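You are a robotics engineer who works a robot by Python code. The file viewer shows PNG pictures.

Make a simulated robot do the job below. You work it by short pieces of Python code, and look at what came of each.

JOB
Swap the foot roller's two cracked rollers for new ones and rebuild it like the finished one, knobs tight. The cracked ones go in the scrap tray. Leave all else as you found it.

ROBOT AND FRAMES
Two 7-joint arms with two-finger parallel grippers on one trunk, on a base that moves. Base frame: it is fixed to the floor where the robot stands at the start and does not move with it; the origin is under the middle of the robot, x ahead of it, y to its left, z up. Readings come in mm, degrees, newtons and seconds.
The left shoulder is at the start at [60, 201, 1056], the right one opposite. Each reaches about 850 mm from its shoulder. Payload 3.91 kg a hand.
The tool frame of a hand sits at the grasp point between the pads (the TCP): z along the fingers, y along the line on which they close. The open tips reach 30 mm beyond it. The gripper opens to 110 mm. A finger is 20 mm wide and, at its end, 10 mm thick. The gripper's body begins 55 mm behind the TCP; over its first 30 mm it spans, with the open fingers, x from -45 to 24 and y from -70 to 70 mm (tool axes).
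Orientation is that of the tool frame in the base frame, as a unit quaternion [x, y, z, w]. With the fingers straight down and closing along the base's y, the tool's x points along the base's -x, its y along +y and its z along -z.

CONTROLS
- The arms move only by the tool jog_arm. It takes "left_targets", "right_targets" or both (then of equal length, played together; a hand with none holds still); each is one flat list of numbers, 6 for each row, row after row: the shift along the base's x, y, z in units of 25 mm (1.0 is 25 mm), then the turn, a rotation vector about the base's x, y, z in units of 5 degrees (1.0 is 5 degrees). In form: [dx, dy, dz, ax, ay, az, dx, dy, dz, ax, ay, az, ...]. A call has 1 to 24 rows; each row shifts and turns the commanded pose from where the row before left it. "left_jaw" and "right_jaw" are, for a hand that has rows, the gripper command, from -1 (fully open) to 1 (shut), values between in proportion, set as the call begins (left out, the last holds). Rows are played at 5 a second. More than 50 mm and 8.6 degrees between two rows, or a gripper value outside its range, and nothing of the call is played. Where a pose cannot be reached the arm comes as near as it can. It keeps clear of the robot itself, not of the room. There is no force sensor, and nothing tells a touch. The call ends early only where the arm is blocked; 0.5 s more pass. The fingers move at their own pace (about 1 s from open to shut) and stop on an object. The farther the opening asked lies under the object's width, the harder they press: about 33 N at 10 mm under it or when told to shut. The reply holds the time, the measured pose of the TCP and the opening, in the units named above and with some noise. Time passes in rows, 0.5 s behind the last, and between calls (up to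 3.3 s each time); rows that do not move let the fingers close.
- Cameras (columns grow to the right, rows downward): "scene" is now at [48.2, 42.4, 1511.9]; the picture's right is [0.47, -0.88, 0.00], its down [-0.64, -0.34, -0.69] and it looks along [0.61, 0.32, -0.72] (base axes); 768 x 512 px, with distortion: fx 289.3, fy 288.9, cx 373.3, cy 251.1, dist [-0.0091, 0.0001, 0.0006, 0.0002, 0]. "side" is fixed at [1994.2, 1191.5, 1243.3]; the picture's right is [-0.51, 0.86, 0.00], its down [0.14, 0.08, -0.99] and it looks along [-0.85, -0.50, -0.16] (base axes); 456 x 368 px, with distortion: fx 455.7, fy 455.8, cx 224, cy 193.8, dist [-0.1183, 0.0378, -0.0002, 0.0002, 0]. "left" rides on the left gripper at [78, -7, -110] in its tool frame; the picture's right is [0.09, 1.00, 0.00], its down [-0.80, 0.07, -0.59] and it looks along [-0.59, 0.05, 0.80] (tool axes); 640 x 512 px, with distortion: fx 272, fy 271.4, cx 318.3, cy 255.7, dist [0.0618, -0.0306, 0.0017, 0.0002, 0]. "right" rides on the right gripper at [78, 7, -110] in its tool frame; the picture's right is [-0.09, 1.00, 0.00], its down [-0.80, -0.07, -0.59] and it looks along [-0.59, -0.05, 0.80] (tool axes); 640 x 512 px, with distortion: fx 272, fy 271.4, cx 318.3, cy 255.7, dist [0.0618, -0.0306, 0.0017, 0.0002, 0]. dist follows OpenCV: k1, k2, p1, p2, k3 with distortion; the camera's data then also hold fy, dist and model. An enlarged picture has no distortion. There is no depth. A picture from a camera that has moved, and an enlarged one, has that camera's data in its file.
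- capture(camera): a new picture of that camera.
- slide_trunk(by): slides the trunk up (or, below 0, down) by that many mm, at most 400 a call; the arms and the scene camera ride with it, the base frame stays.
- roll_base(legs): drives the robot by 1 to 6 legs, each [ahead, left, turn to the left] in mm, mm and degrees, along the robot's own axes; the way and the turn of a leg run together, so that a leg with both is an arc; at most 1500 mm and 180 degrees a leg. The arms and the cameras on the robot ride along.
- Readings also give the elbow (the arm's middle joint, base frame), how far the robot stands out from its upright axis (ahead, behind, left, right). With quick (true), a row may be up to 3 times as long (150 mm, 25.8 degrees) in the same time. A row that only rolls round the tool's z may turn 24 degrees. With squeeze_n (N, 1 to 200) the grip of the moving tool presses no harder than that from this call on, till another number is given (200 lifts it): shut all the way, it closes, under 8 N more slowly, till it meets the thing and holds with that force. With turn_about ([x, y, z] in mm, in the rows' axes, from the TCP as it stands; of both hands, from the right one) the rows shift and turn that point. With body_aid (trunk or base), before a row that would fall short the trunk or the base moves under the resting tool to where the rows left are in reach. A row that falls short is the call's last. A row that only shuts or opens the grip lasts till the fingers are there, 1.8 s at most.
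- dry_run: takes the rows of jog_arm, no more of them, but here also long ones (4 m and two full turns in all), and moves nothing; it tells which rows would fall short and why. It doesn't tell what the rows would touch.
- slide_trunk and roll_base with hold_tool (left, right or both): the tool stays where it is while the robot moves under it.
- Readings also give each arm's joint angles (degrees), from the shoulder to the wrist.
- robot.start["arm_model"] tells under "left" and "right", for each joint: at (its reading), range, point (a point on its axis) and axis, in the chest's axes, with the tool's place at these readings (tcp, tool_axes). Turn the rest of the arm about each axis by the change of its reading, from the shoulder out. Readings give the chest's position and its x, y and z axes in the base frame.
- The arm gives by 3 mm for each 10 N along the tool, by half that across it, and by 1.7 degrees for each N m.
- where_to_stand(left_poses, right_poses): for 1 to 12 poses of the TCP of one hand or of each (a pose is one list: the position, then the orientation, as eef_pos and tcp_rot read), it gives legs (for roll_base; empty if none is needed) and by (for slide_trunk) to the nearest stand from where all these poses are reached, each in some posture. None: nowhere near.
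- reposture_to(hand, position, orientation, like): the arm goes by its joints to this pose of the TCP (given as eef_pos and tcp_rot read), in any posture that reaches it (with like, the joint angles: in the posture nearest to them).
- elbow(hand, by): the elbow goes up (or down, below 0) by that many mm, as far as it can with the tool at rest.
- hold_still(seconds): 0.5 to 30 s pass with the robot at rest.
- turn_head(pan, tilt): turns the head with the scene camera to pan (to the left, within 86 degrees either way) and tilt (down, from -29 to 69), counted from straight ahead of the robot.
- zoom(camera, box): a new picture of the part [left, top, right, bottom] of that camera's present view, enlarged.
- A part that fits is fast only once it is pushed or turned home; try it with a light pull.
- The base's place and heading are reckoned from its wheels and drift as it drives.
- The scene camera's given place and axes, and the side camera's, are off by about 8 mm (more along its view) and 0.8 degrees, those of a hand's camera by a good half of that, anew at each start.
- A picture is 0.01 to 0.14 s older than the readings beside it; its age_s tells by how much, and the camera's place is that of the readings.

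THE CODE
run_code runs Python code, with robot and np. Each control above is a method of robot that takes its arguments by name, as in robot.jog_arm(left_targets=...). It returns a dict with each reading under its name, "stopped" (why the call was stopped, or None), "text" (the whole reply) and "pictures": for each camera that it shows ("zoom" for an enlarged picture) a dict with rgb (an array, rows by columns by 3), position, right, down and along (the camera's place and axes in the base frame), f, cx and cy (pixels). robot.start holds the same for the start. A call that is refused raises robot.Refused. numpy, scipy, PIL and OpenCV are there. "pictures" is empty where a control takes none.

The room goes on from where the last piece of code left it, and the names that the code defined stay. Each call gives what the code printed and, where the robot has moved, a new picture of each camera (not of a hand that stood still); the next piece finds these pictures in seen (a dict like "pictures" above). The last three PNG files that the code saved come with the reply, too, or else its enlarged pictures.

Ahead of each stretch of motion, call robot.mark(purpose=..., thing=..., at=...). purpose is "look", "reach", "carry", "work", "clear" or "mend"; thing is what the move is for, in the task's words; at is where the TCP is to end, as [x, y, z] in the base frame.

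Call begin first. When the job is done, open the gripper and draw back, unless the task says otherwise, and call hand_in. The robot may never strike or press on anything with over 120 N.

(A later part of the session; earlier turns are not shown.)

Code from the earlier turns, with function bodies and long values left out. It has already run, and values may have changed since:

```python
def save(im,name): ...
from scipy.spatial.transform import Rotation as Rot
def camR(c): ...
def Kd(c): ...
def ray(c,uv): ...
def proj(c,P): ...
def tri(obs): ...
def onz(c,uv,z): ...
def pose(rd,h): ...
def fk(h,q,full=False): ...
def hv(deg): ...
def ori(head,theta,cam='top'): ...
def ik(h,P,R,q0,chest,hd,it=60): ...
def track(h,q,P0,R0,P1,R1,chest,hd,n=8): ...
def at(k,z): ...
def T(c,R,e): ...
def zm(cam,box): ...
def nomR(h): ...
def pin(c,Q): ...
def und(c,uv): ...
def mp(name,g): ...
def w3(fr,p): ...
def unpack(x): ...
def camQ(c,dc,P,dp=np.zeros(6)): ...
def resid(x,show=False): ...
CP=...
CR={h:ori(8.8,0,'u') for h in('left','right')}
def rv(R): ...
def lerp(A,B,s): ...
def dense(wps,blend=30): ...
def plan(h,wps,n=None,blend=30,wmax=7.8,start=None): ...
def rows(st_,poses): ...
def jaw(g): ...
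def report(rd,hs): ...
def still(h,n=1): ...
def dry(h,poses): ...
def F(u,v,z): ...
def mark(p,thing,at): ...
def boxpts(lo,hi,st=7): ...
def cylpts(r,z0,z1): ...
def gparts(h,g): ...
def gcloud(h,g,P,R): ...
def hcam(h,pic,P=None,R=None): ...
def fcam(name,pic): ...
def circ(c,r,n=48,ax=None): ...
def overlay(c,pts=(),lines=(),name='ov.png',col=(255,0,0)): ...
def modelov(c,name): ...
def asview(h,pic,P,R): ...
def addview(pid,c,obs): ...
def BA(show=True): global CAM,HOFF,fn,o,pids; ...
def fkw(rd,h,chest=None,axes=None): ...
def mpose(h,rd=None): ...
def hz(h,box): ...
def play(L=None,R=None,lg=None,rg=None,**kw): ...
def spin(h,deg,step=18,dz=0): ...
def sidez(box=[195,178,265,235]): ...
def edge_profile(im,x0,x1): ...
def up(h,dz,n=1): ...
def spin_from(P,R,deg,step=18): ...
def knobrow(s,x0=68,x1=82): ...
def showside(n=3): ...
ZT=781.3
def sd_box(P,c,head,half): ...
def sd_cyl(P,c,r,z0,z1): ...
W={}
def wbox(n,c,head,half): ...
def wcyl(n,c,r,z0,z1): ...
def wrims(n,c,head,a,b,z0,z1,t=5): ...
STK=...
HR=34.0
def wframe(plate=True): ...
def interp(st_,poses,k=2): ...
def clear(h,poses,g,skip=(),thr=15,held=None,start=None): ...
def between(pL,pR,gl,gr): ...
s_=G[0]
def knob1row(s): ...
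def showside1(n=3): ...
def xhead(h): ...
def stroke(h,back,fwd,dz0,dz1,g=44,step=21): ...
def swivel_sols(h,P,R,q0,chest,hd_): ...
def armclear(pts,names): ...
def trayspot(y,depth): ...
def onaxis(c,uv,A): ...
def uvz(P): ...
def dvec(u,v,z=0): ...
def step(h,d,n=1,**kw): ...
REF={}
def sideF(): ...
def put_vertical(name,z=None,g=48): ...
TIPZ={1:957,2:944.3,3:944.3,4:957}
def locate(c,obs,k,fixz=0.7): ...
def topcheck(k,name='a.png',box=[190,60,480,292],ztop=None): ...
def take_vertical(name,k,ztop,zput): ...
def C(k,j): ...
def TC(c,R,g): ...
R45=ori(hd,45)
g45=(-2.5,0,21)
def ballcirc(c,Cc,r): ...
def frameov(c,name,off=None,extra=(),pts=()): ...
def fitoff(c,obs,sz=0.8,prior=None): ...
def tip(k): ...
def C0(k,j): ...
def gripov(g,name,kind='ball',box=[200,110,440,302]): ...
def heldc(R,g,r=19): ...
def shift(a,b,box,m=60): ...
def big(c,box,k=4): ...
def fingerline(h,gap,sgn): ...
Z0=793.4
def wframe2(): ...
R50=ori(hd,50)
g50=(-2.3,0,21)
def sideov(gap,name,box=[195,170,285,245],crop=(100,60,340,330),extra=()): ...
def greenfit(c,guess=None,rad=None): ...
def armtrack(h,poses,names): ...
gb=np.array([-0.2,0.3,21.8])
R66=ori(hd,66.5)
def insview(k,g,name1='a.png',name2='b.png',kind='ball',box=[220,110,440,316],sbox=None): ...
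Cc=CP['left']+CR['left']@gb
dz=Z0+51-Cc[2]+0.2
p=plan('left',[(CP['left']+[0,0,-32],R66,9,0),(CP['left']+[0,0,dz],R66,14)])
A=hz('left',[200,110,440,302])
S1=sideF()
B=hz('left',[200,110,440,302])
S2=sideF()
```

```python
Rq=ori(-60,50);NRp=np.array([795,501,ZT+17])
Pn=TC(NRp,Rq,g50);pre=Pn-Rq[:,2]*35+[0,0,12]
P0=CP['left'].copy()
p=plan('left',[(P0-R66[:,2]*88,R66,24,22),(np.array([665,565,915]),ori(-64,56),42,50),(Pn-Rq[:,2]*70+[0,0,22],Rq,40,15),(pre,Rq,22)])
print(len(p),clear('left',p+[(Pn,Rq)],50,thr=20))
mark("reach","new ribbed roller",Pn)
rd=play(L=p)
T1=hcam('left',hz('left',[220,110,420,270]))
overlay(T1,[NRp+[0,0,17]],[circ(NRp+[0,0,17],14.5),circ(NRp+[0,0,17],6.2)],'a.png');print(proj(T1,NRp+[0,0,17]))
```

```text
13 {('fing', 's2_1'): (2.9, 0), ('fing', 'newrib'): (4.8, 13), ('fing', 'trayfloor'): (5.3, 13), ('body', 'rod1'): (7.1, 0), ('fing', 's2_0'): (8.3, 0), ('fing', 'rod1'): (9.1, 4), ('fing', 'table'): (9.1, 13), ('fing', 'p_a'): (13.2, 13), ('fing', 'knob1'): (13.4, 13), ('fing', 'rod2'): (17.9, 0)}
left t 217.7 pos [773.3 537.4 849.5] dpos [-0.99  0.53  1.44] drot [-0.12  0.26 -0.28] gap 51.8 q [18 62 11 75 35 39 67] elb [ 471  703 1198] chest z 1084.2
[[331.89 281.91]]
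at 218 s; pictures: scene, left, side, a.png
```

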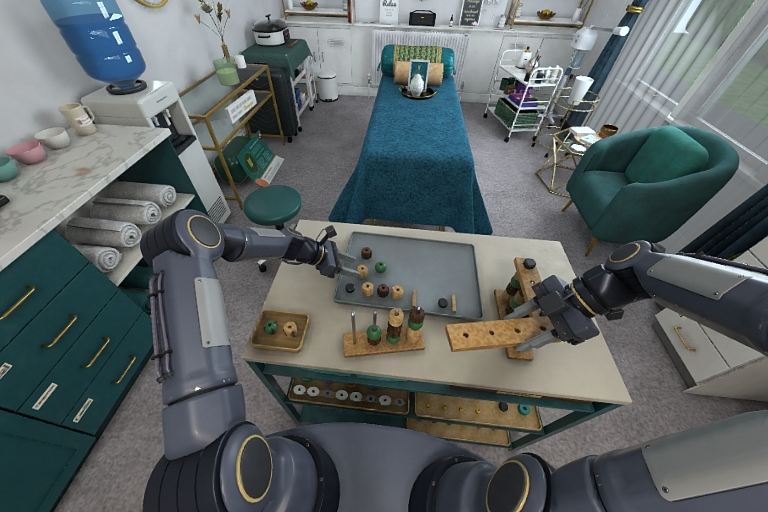

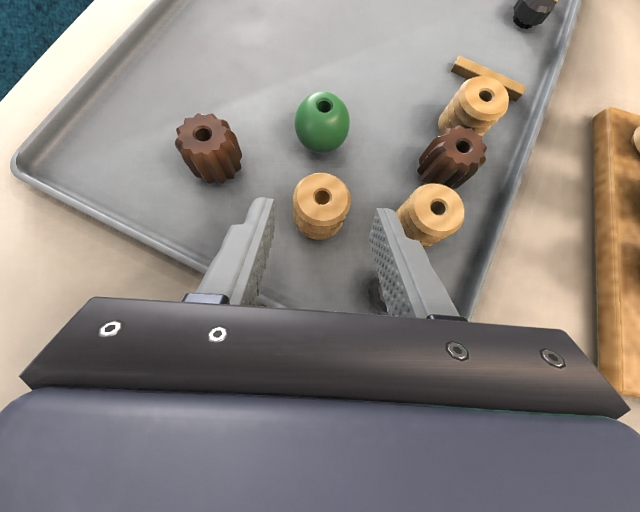

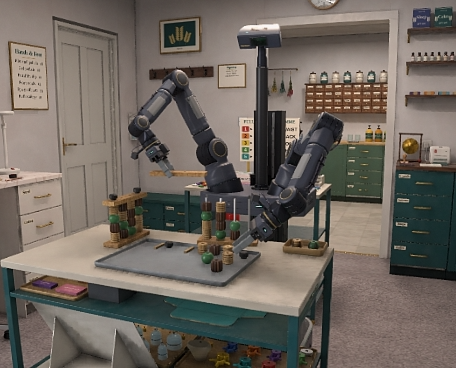

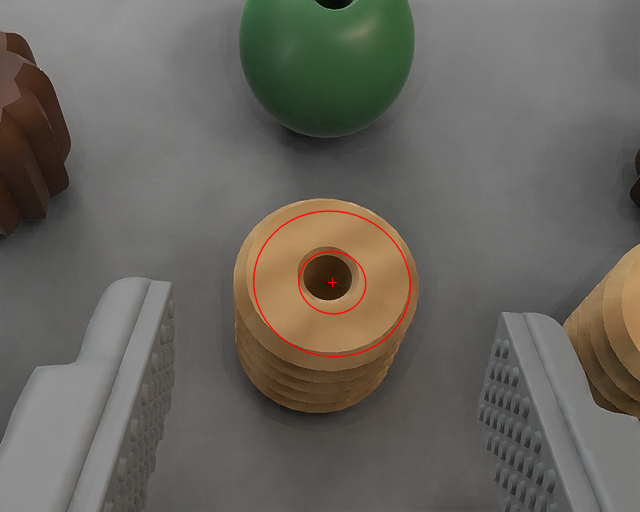

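```python
NRp=onz(T1,(327.5,275.5),ZT+34)-[0,0,17];print(NRp)
Pn=TC(NRp,Rq,g50)
rd=play(L=plan('left',[(Pn,Rq,13)]));T2=gripov(g50,'a.png','cyl')
mark("carry","new ribbed roller, onto rod 1",TC(C(1,0),R50,g50))
rd=play(L=still('left'),lg=0);T3=gripov(g50,'b.png','cyl')
```

```text
[796.37 500.41 798.3 ]
left t 219.2 pos [787.7 514.  813.1] dpos [-1.36  0.94 -0.46] drot [-0.12  0.26 -0.28] gap 51.8 q [17 69 11 70 36 36 66] elb [ 492  689 1165] chest z 1084.2
centre px [329.23 325.47] top px [337.65 294.2 ]
left t 220.3 pos [788.1 513.8 813.2] dpos [-0.96  0.74 -0.36] drot [-0.2   0.42  0.09] gap 33.3 q [17 69 11 71 36 36 66] elb [ 489  693 1165] chest z 1084.2
centre px [329.23 325.47] top px [337.65 294.2 ]
at 220 s; pictures: scene, left, side, a.png, b.png
```

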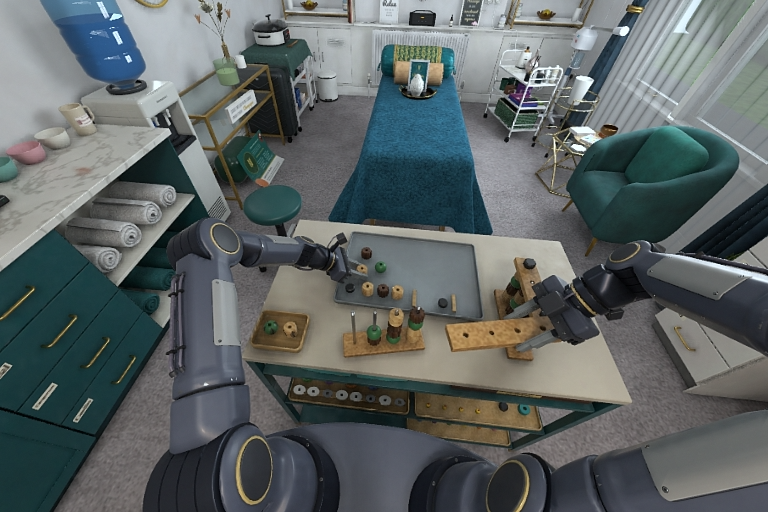

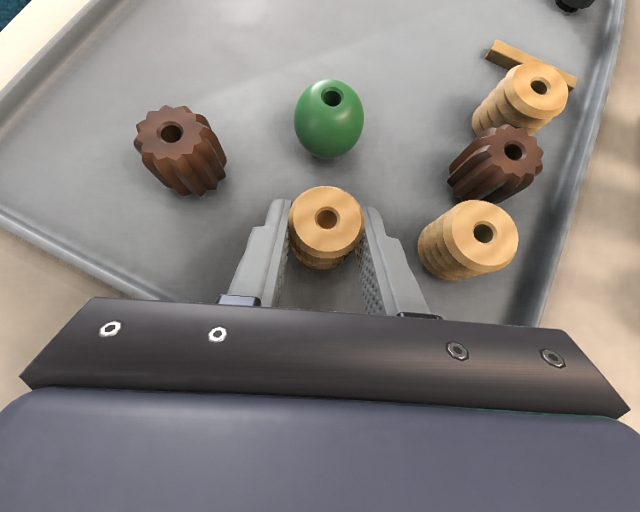

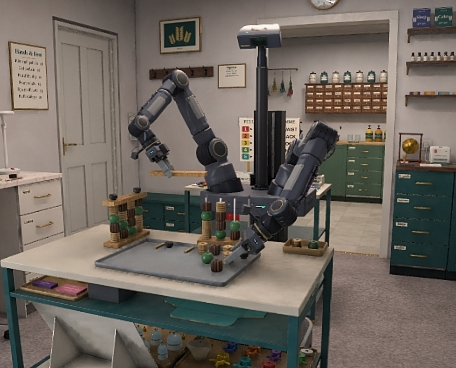

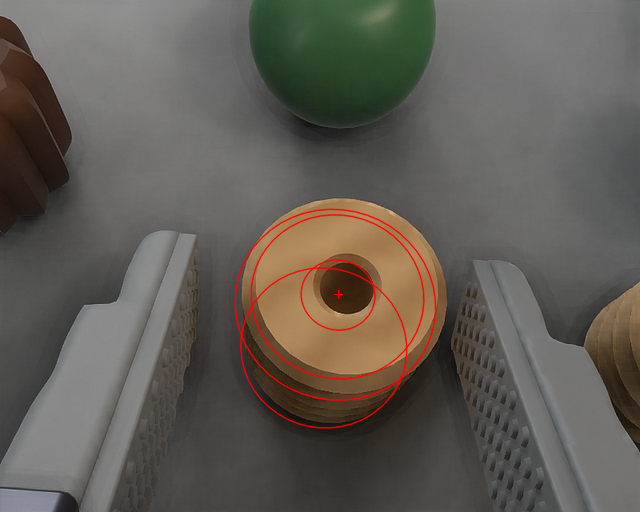

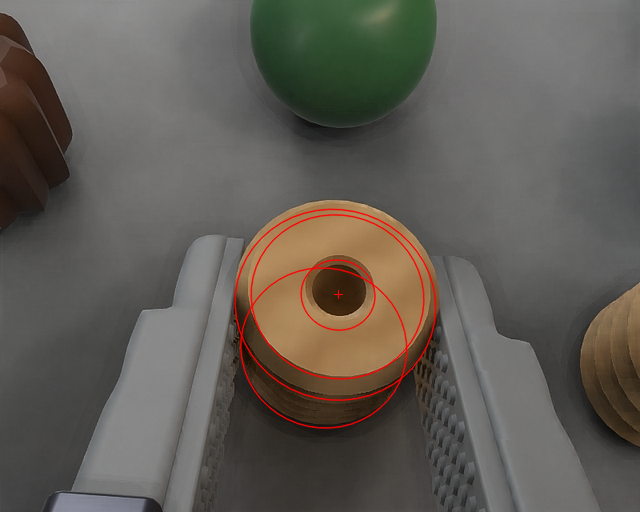

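```python
def inhand(c,uv): return c['R'].T@(onz(c,uv,ZT+34)-[0,0,17]-c['P'])
gr=inhand(T3,(339.5,287.5));print(gr);W.pop('newrib')
OFF=dvec(1.5,2.0)
def carry_to_rod(k,R,g,rad=17.5,gap=8,via=None):
    Ph=TC(F((k-1)*s_,0,TIPZ[k]+0.5+17+gap)+OFF,R,g);P0=CP['left'].copy();R0=CR['left'].copy()
    mid=Rot.from_rotvec(rv(R@R0.T)*.5).as_matrix()@R0
    p=plan('left',[(P0+[0,0,60],R0,24,25),(P0*[.7,.7,0]+Ph*[.3,.3,0]+[0,0,Ph[2]+22],mid,42,60),(Ph+[0,0,30],R,42,14),(Ph,R,11)])
    print(len(p),clear('left',p,2*rad,held=heldc(R,g,rad),thr=14,skip=('trayfloor','table')))
    return play(L=p)
rd=carry_to_rod(1,R50,gr)
IV,SV=insview(1,gr,kind='cyl',box=[220,60,440,316])
```

```text
[-1.52  0.24 21.93]
14 {('held', 'rod1'): (13.9, 13)}
left t 223.6 pos [550.5 469.6 996.8] dpos [-2.41  3.2  -0.96] drot [ 0.21  0.47 -0.07] gap 33.3 q [ 20  21  16 125  43  36  59] elb [ 302  686 1370] chest z 1085.0
expected tips if aligned {1: [301.1, 365.5], 2: [308.2, 228.9], 3: [316.9, 99.3], 4: [328.6, -48.8]}
at 224 s; pictures: scene, left, side, a.png, b.png
```

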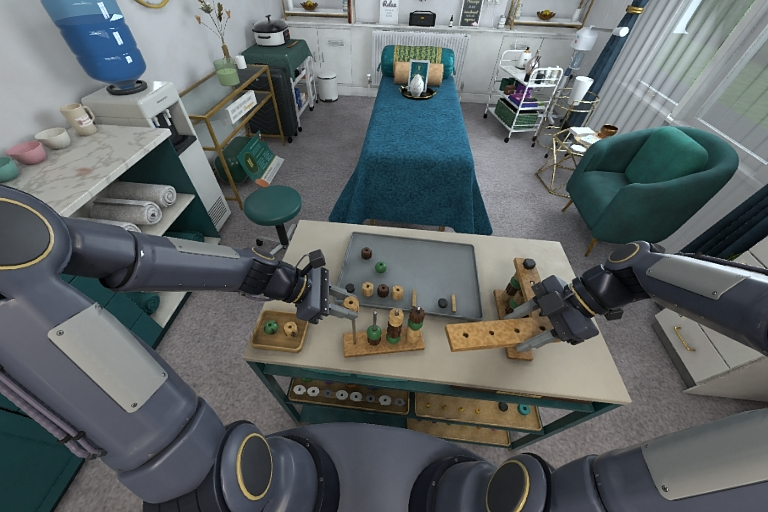

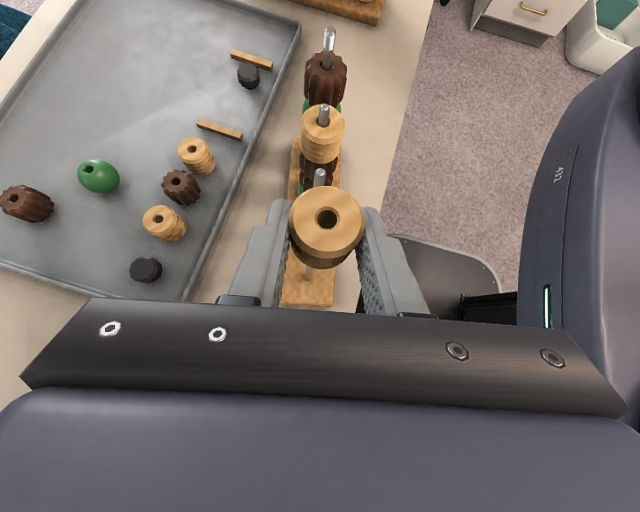

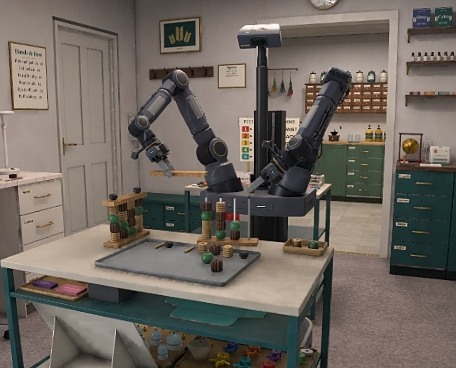

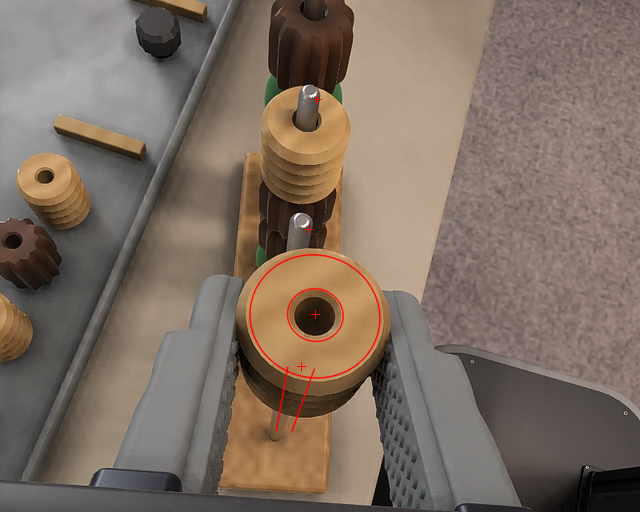

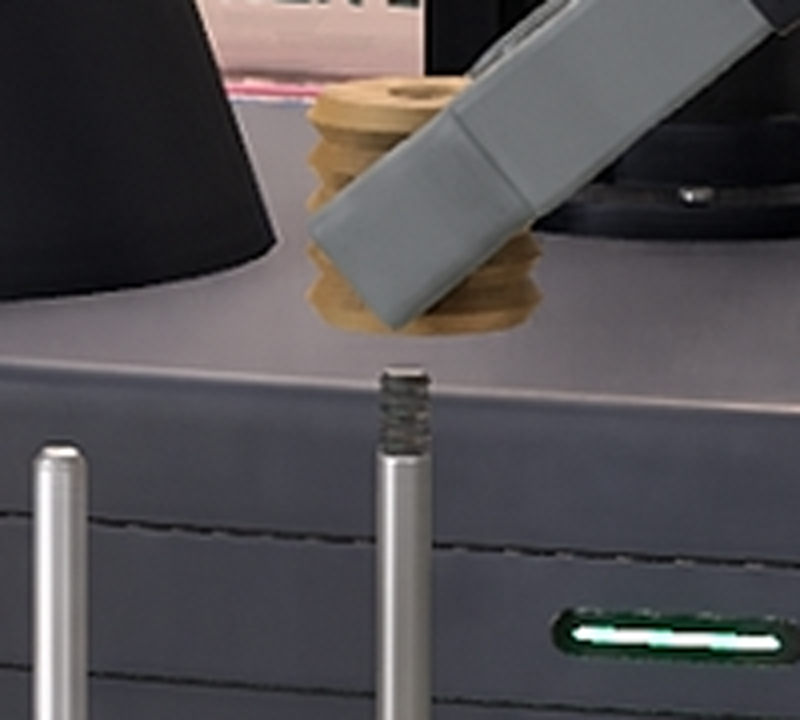

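```python
def miss(c,obs,k,g):
    A=locate(c,obs,k);Cc=c['P']+c['R']@g;e=uvz(A)-uvz(Cc);print('miss u,v',e[:2]);return e[:2]
e=miss(IV,{2:(301.5,219),3:(309.5,91)},1,gr)
rd=step('left',dvec(2.9,e[1],-3.5),n=2)
IV,SV=insview(1,gr,kind='cyl',box=[220,60,440,316])
```

```text
rod 1 at uvz [ 4.96  4.43 -0.12] yaw 0.18 res 0.4
miss u,v [3.46 2.43]
left t 224.3 pos [553.2 465.2 994. ] dpos [-3.    0.67 -0.26] drot [ 0.21  0.47 -0.07] gap 33.3 q [ 20  22  16 124  44  35  58] elb [ 308  686 1364] chest z 1085.0
expected tips if aligned {1: [302.0, 362.3], 2: [309.0, 223.6], 3: [317.9, 92.0], 4: [329.8, -58.6]}
at 224 s; pictures: scene, left, side, a.png, b.png
```

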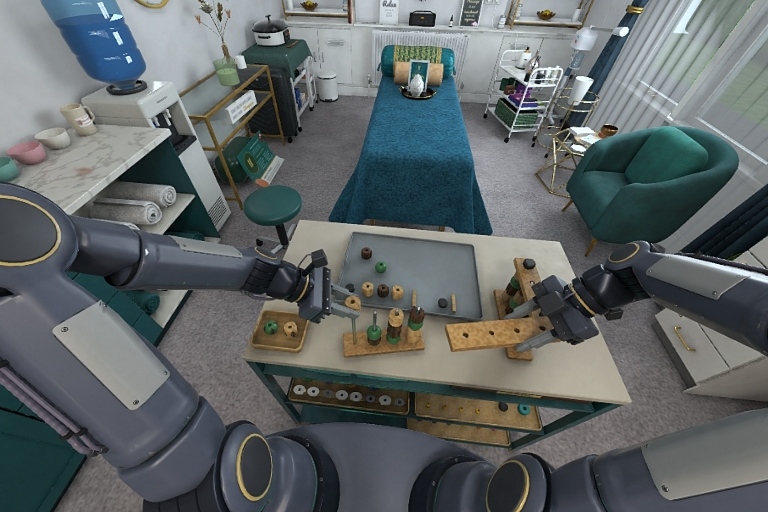

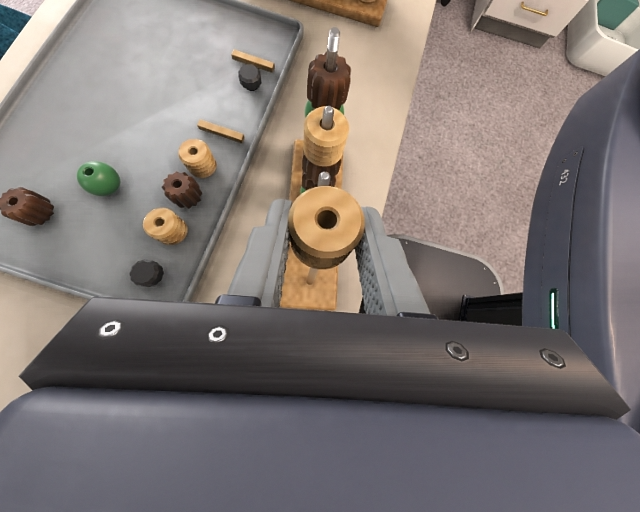

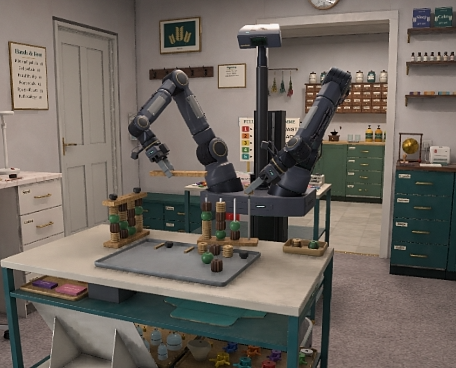

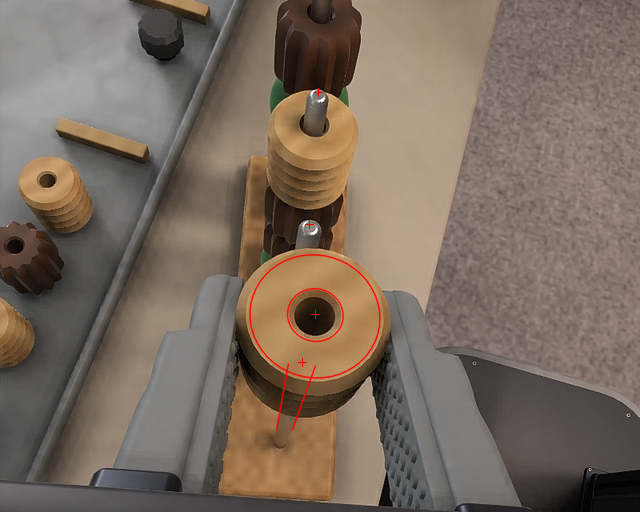

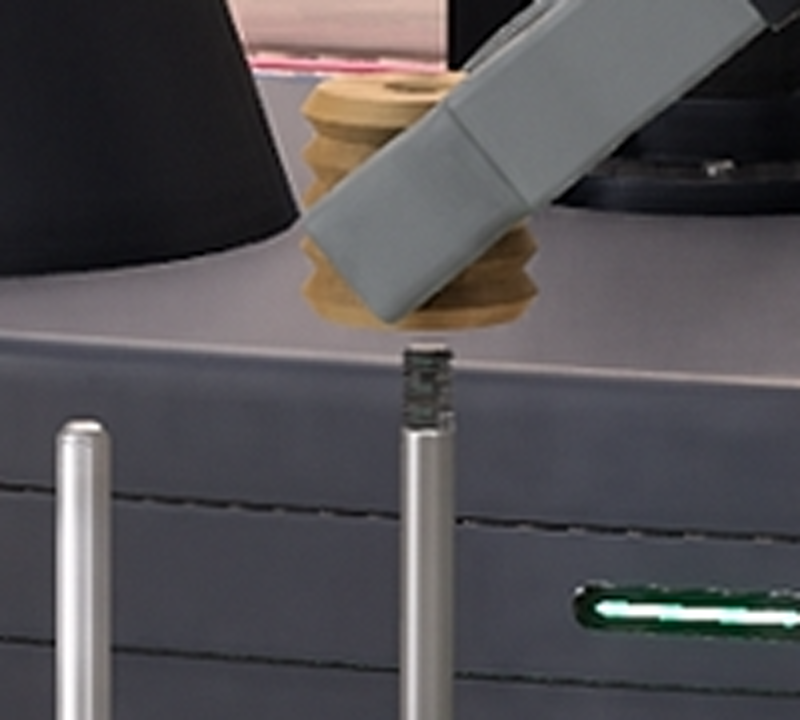

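```python
GB=[200,110,440,302]
def thread(k,j,g,corr=(0,0),drift=(-1.5,-1.5),gopen=52,kind='cyl'):
    R=CR['left'].copy();A=hz('left',GB);Cc=CP['left']+R@g
    d1=(TIPZ[k]-13)-(Cc[2]-17)
    p=plan('left',[(CP['left']+dvec(corr[0],corr[1],-2),R,3,0),(CP['left']+dvec(corr[0],corr[1],d1),R,7)])
    rd=play(L=p);B=hz('left',GB)
    u=proj(hcam('left',A),CP['left']+R@g+[0,0,17])[0].astype(int)
    sh=shift(A['rgb'],B['rgb'],(u[0]-75,u[1]-60,u[0]+75,u[1]+60));ez=rd['left_eef_pos'][2]-CP['left'][2]
    print('in-hand shift',np.round(sh,2),'z lag',round(ez,1))
    if abs(sh[0])>5 or abs(sh[1])>5 or ez>4:
        save(np.hstack([A['rgb'],B['rgb']]),'a.png');save(sideF()['rgb'],'b.png');print('NOT CONTINUED');return False
    Cc=CP['left']+R@g;dz=Z0+(j+.5)*HR+0.2-Cc[2]
    rd=play(L=plan('left',[(CP['left']+dvec(drift[0],drift[1],dz),R,19)]));A2=hz('left',GB)
    rd=play(L=still('left'),lg=gopen);B2=hz('left',GB)
    save(np.hstack([A2['rgb'],B2['rgb']]),'a.png');save(sideF()['rgb'],'b.png');return True
if thread(1,0,gr,corr=(-0.8,0)): STK[1]=['rib'];wframe2()
```

```text
left t 225.6 pos [552.8 465.7 978.4] dpos [-3.12  0.42  2.14] drot [ 0.21  0.47 -0.07] gap 33.3 q [ 21  25  17 125  45  33  55] elb [ 320  694 1356] chest z 1085.0
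in-hand shift [ 0.02 -0.01  1.  ] z lag 2.1
left t 227.8 pos [551.6 466.5 825.5] dpos [-2.39  0.34 -0.36] drot [-0.12  0.26 -0.  ] gap 33.3 q [ 37  56  23 120  52  15  26] elb [ 401  773 1208] chest z 1085.1
left t 228.5 pos [551.4 465.6 824.4] dpos [-2.59 -0.56 -1.46] drot [ 0.03  0.47 -0.  ] gap 52.1 q [ 37  56  23 120  52  15  26] elb [ 399  776 1205] chest z 1085.0
at 229 s; pictures: scene, left, side, a.png, b.png
```

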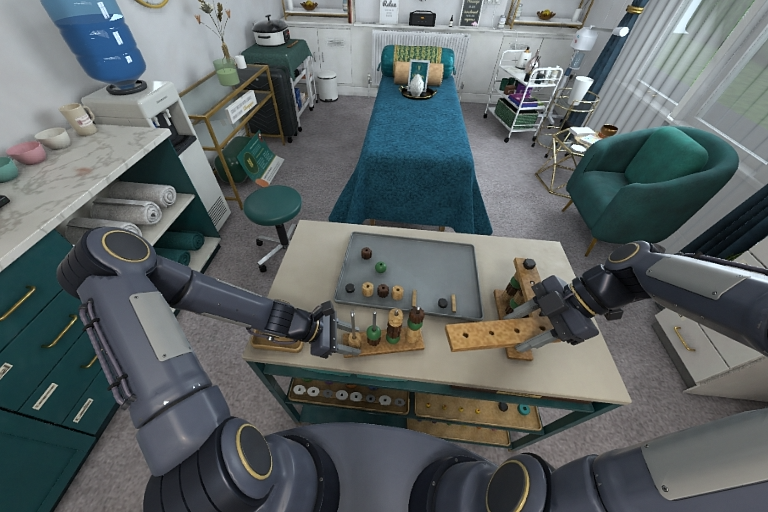

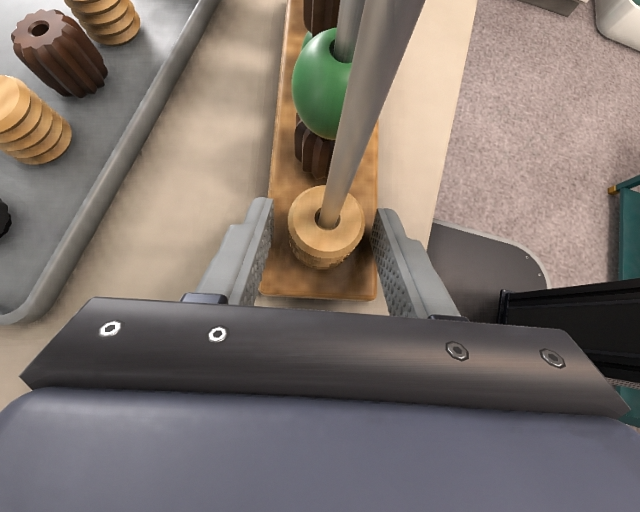

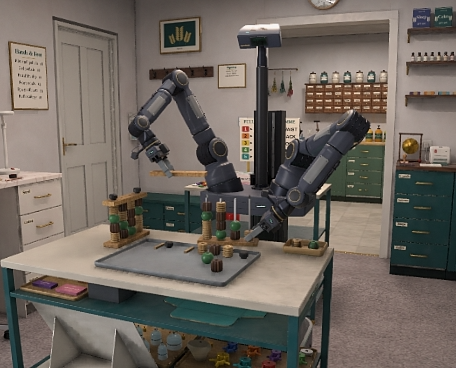

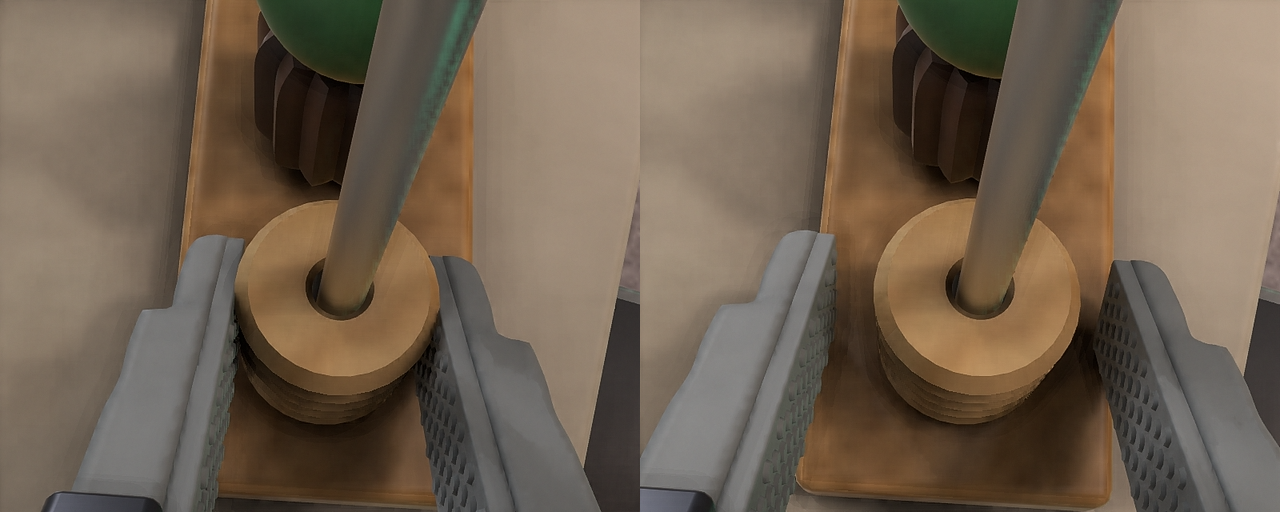

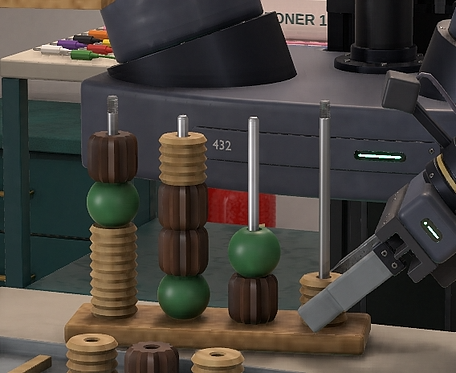

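```python
def fetch_tilted(name,kind):
    Pp,Rp_=REF[name]['park'];P0=CP['left'].copy();R0=CR['left'].copy()
    mid=Rot.from_rotvec(rv(Rp_@R0.T)*.5).as_matrix()@R0
    p=plan('left',[(P0-R0[:,2]*72,R0,24,18),(np.array([670,555,max(P0[2]+65,900)]),mid,42,50),(Pp-Rp_[:,2]*60+[0,0,28],Rp_,40,22),(Pp+[0,0,0.4],Rp_,16)])
    print(len(p),clear('left',p,52,thr=14,skip=('table',)))
    play(L=p);return gripov(g45,'a.png',kind)
mark("reach","dark roller of rod 1",REF['c']['park'][0])
T2=fetch_tilted('c','cyl')
```

```text
17 {('fing', 'trayfloor'): (5.7, 16), ('fing', 's1_0'): (5.8, 0), ('fing', 'p_c'): (8.0, 15), ('fing', 'base'): (9.2, 0)}
left t 232.4 pos [868.4 518.2 815.5] dpos [-2.28  2.35  0.18] drot [-0.4   0.26  0.19] gap 52.1 q [ 6 78 -2 46 37 46 82] elb [ 527  627 1136] chest z 1083.9
centre px [329.12 326.37] top px [336.96 303.74]
at 232 s; pictures: scene, left, side, a.png
```

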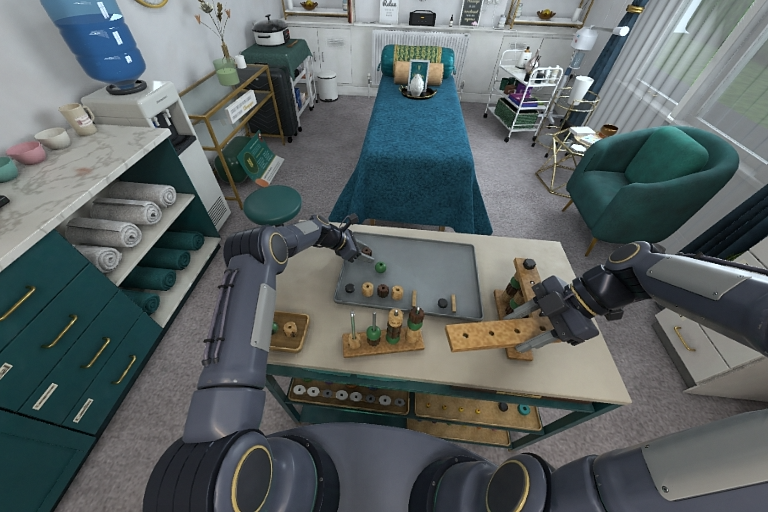

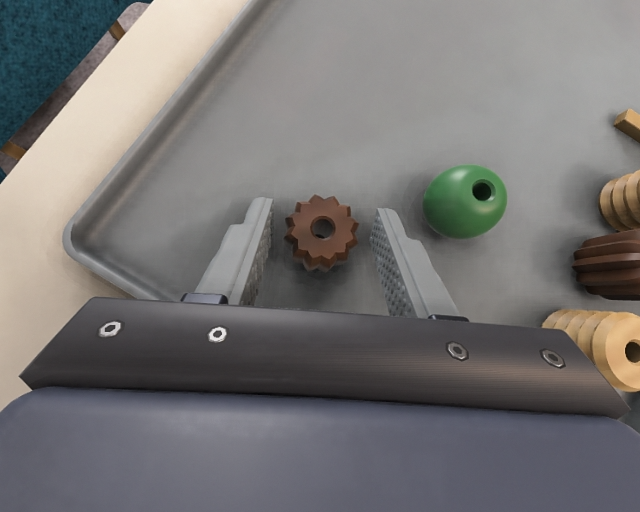

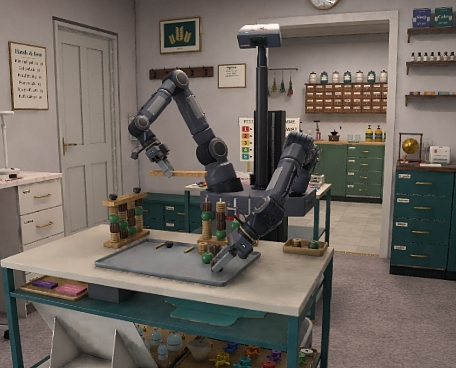

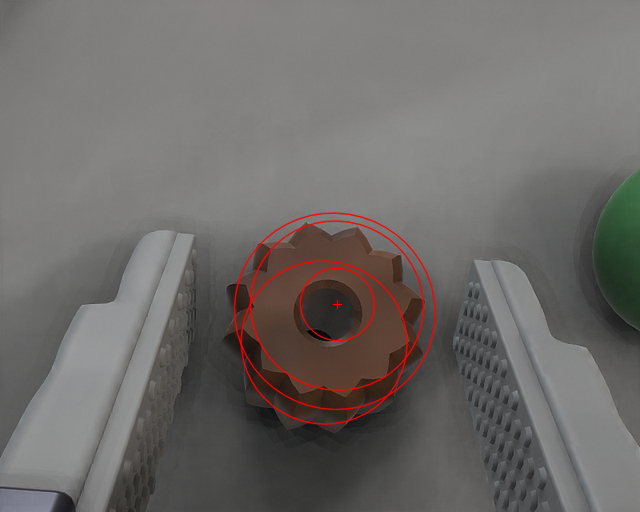

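```python
mark("carry","dark roller, back onto rod 1",TC(C(1,1),R45,g45))
rd=play(L=still('left'),lg=0);T3=gripov(g45,'c.png','cyl')
gr=inhand(T3,(338,314));print(gr);W.pop('p_c')
OFF=dvec(2.6,3.8)
rd=carry_to_rod(1,R45,gr,18,gap=6)
IV,SV=insview(1,gr,kind='cyl',box=[220,60,440,316])
```

```text
left t 233.5 pos [868.3 518.1 815.7] dpos [-2.38  2.25  0.38] drot [-0.24  0.01  0.15] gap 34.5 q [ 6 78 -2 46 37 45 82] elb [ 529  627 1138] chest z 1084.0
centre px [329.12 326.37] top px [336.96 303.74]
[-3.94  0.32 20.13]
15 {('held', 'rod1'): (11.4, 14)}
left t 237.0 pos [554.7 462.5 997.5] dpos [-1.88  0.58 -0.02] drot [0.07 0.31 0.06] gap 34.5 q [  4  20   2 124  43  36  64] elb [ 307  656 1381] chest z 1085.2
expected tips if aligned {1: [301.5, 367.2], 2: [309.9, 219.7], 3: [320.1, 77.2], 4: [334.0, -90.0]}
at 237 s; pictures: scene, left, side, c.png, a.png, b.png
```

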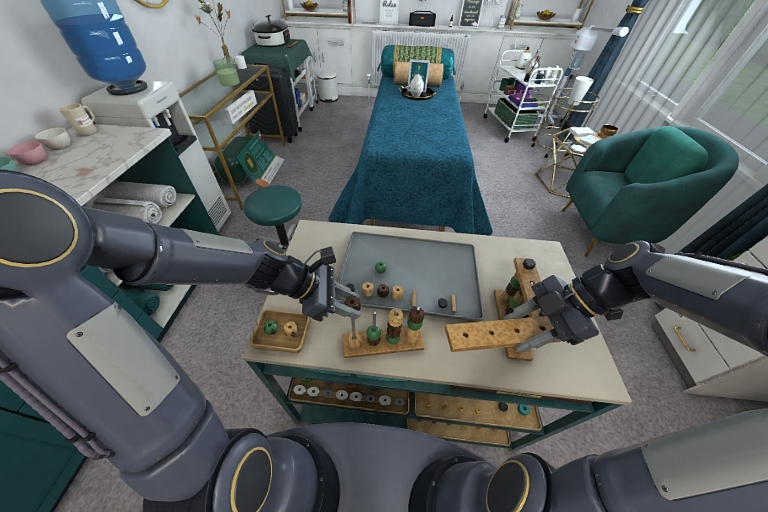

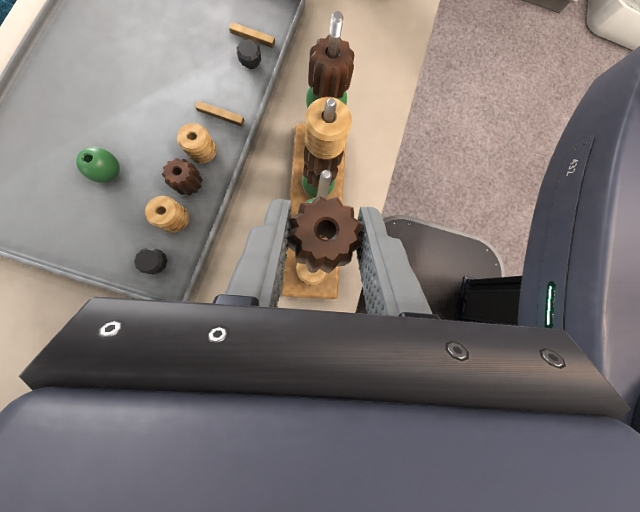

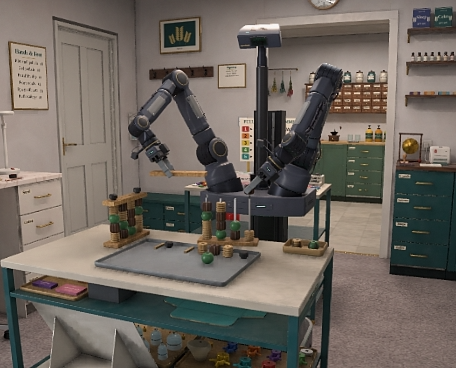

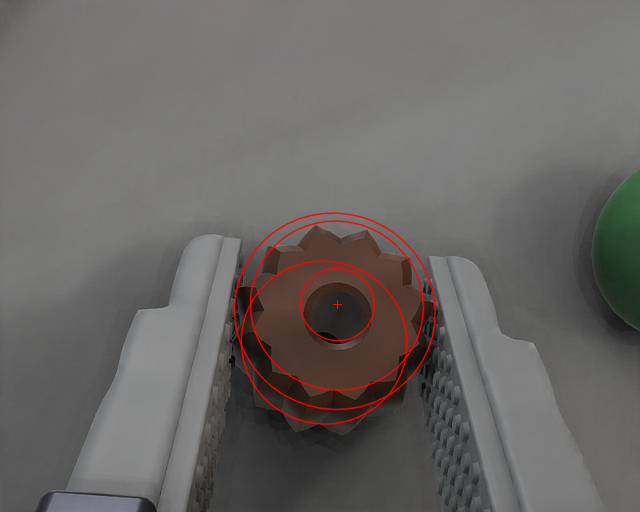

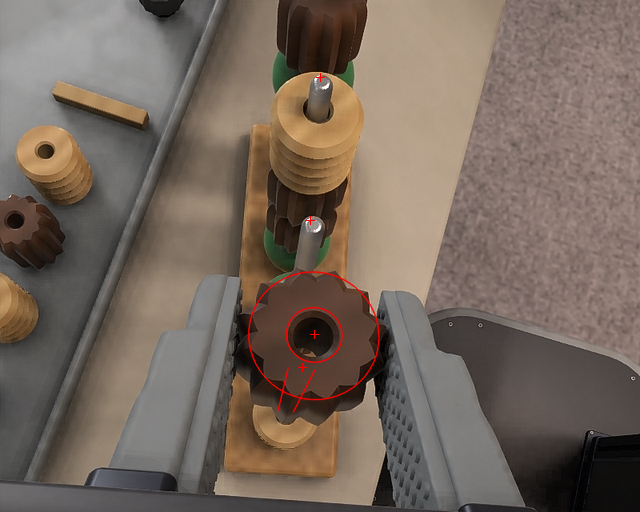

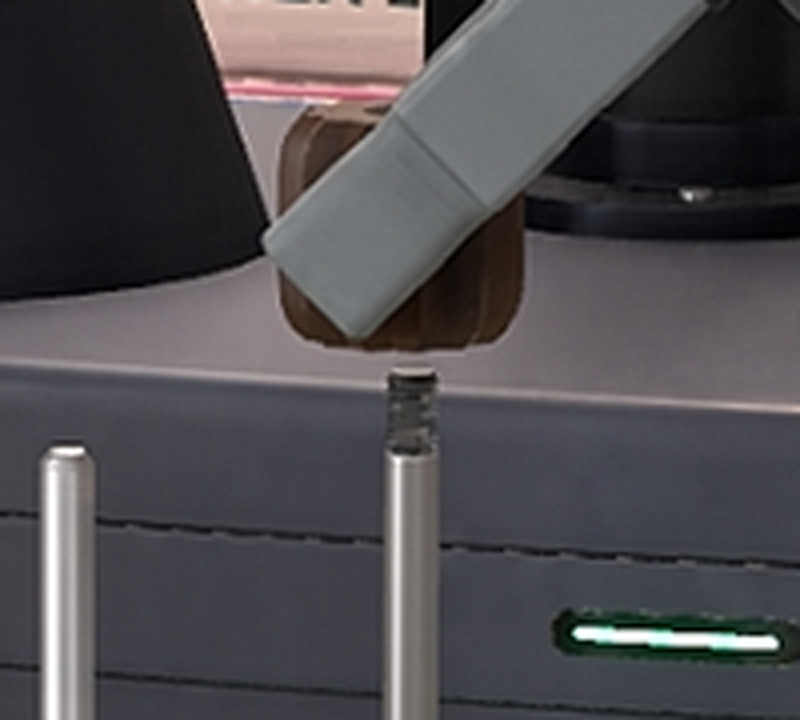

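```python
e=miss(IV,{2:(313,222),3:(321.5,80)},1,gr)
ok=thread(1,1,gr,corr=(-1.4,-0.9),drift=(-0.5,-1.0))
if ok:
    STK[1]=['rib','dark'];wframe2();save(sideF()['rgb'],'c.png')
    mark("reach","green ball of rod 1",REF['b']['park'][0])
    T2=fetch_tilted('b','ball');u,Pb_=greenfit(T2,guess=np.array([330,326]));print('ball in tool',CR['left'].T@(onz(T2,u,ZT+17)-CP['left']))
```

```text
rod 1 at uvz [ 1.85  2.61 -0.14] yaw 0.27 res 0.5
miss u,v [-0.75 -1.19]
left t 238.2 pos [553.3 463.2 978.3] dpos [-1.95  0.28  0.28] drot [ 0.17  0.37 -0.05] gap 34.5 q [  6  23   3 125  45  33  59] elb [ 320  660 1372] chest z 1085.2
in-hand shift [-0.05  0.13  0.94] z lag 0.3
left t 240.2 pos [550.5 463.  862.3] dpos [-3.64 -0.04  0.68] drot [-0.02  0.37  0.02] gap 34.5 q [ 23  45  14 124  60  18  29] elb [ 406  721 1277] chest z 1085.3
left t 241.1 pos [551.2 463.  860.8] dpos [-2.94 -0.04 -0.82] drot [ 0.11  0.29 -0.03] gap 51.5 q [ 23  45  14 124  60  18  29] elb [ 405  723 1278] chest z 1085.2
16 {('fing', 'trayfloor'): (5.1, 15), ('fing', 's1_1'): (6.1, 0), ('body', 'p_a'): (6.5, 15), ('fing', 'p_b'): (7.0, 14), ('fing', 's1_0'): (12.1, 0)}
left t 244.7 pos [822.4 457.1 816. ] dpos [-2.28  1.25  1.28] drot [-0.11  0.3  -0.14] gap 51.5 q [ 1 72 -2 66 47 33 73] elb [ 524  611 1180] chest z 1083.8
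centre px [329.12 326.37] top px [336.96 303.74]
ball in tool [-2.22  0.78 20.99]
at 245 s; pictures: scene, left, side, b.png, c.png, a.png
```

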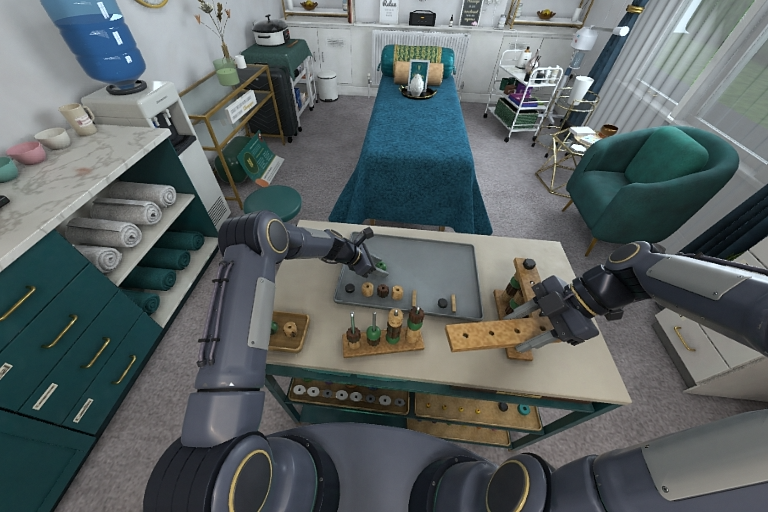

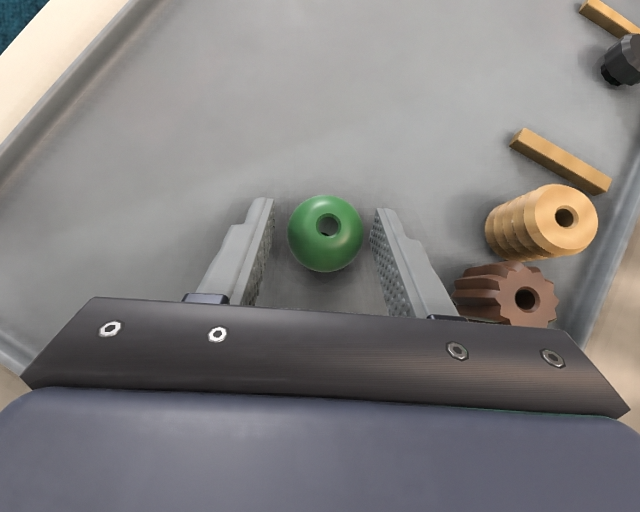

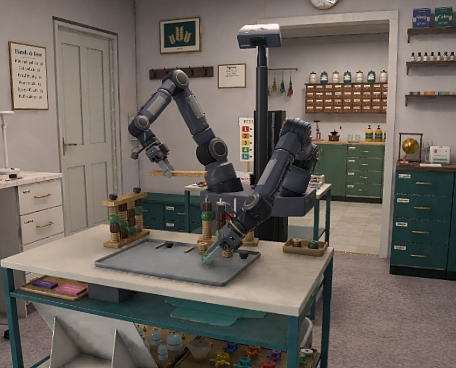

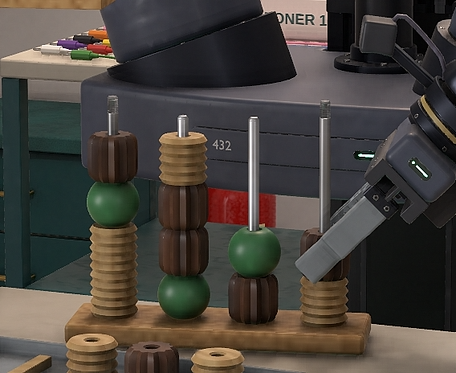

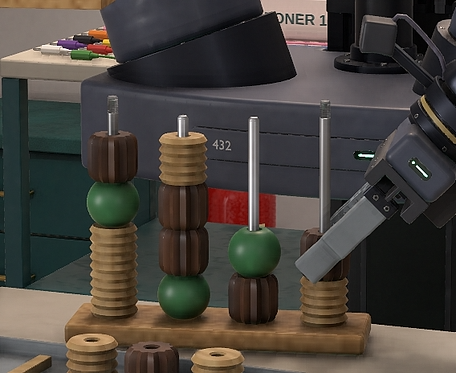

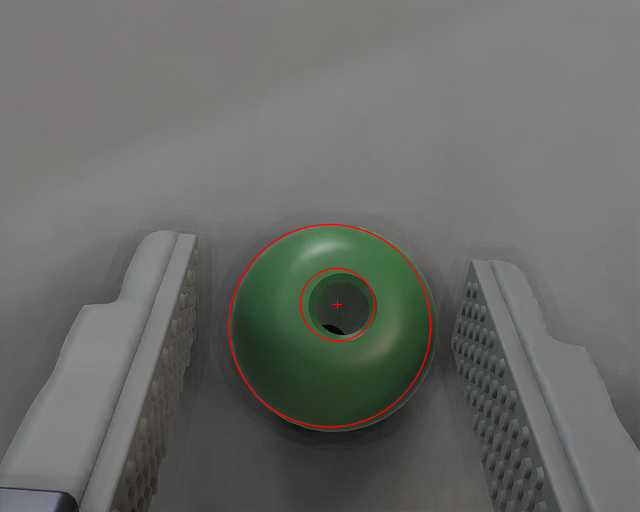

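```python
mark("carry","green ball, back onto rod 1",TC(C(1,2),R45,g45))
rd=play(L=still('left'),lg=0);T3=gripov(g45,'c.png','ball')
u,_=greenfit(T3,guess=np.array([330,326]));gr=CR['left'].T@(onz(T3,u,ZT+17)-CP['left']);print(gr);W.pop('p_b')
OFF=dvec(1.5,2.9)
rd=carry_to_rod(1,R45,gr,19.3,gap=6)
IV,SV=insview(1,gr,kind='ball',box=[220,60,440,316])
```

```text
left t 245.9 pos [822.5 457.4 814.3] dpos [-2.18  1.55 -0.42] drot [-0.17  0.5  -0.06] gap 37.0 q [ 1 72 -2 66 47 33 73] elb [ 524  612 1181] chest z 1083.8
centre px [329.12 326.37] top px [336.96 303.74]
[-1.67  0.03 21.55]
14 {('body', 'p_a'): (12.4, 0), ('held', 'rod1'): (13.7, 13)}
left t 249.1 pos [552.6 465.7 998.5] dpos [-1.58  0.72  1.58] drot [-0.21  0.46 -0.11] gap 37.0 q [ -1  20  -4 124  45  38  60] elb [ 308  644 1386] chest z 1086.0
expected tips if aligned {1: [301.3, 358.0], 2: [309.8, 211.4], 3: [320.0, 69.0], 4: [333.9, -98.6]}
at 249 s; pictures: scene, left, side, c.png, a.png, b.png
```

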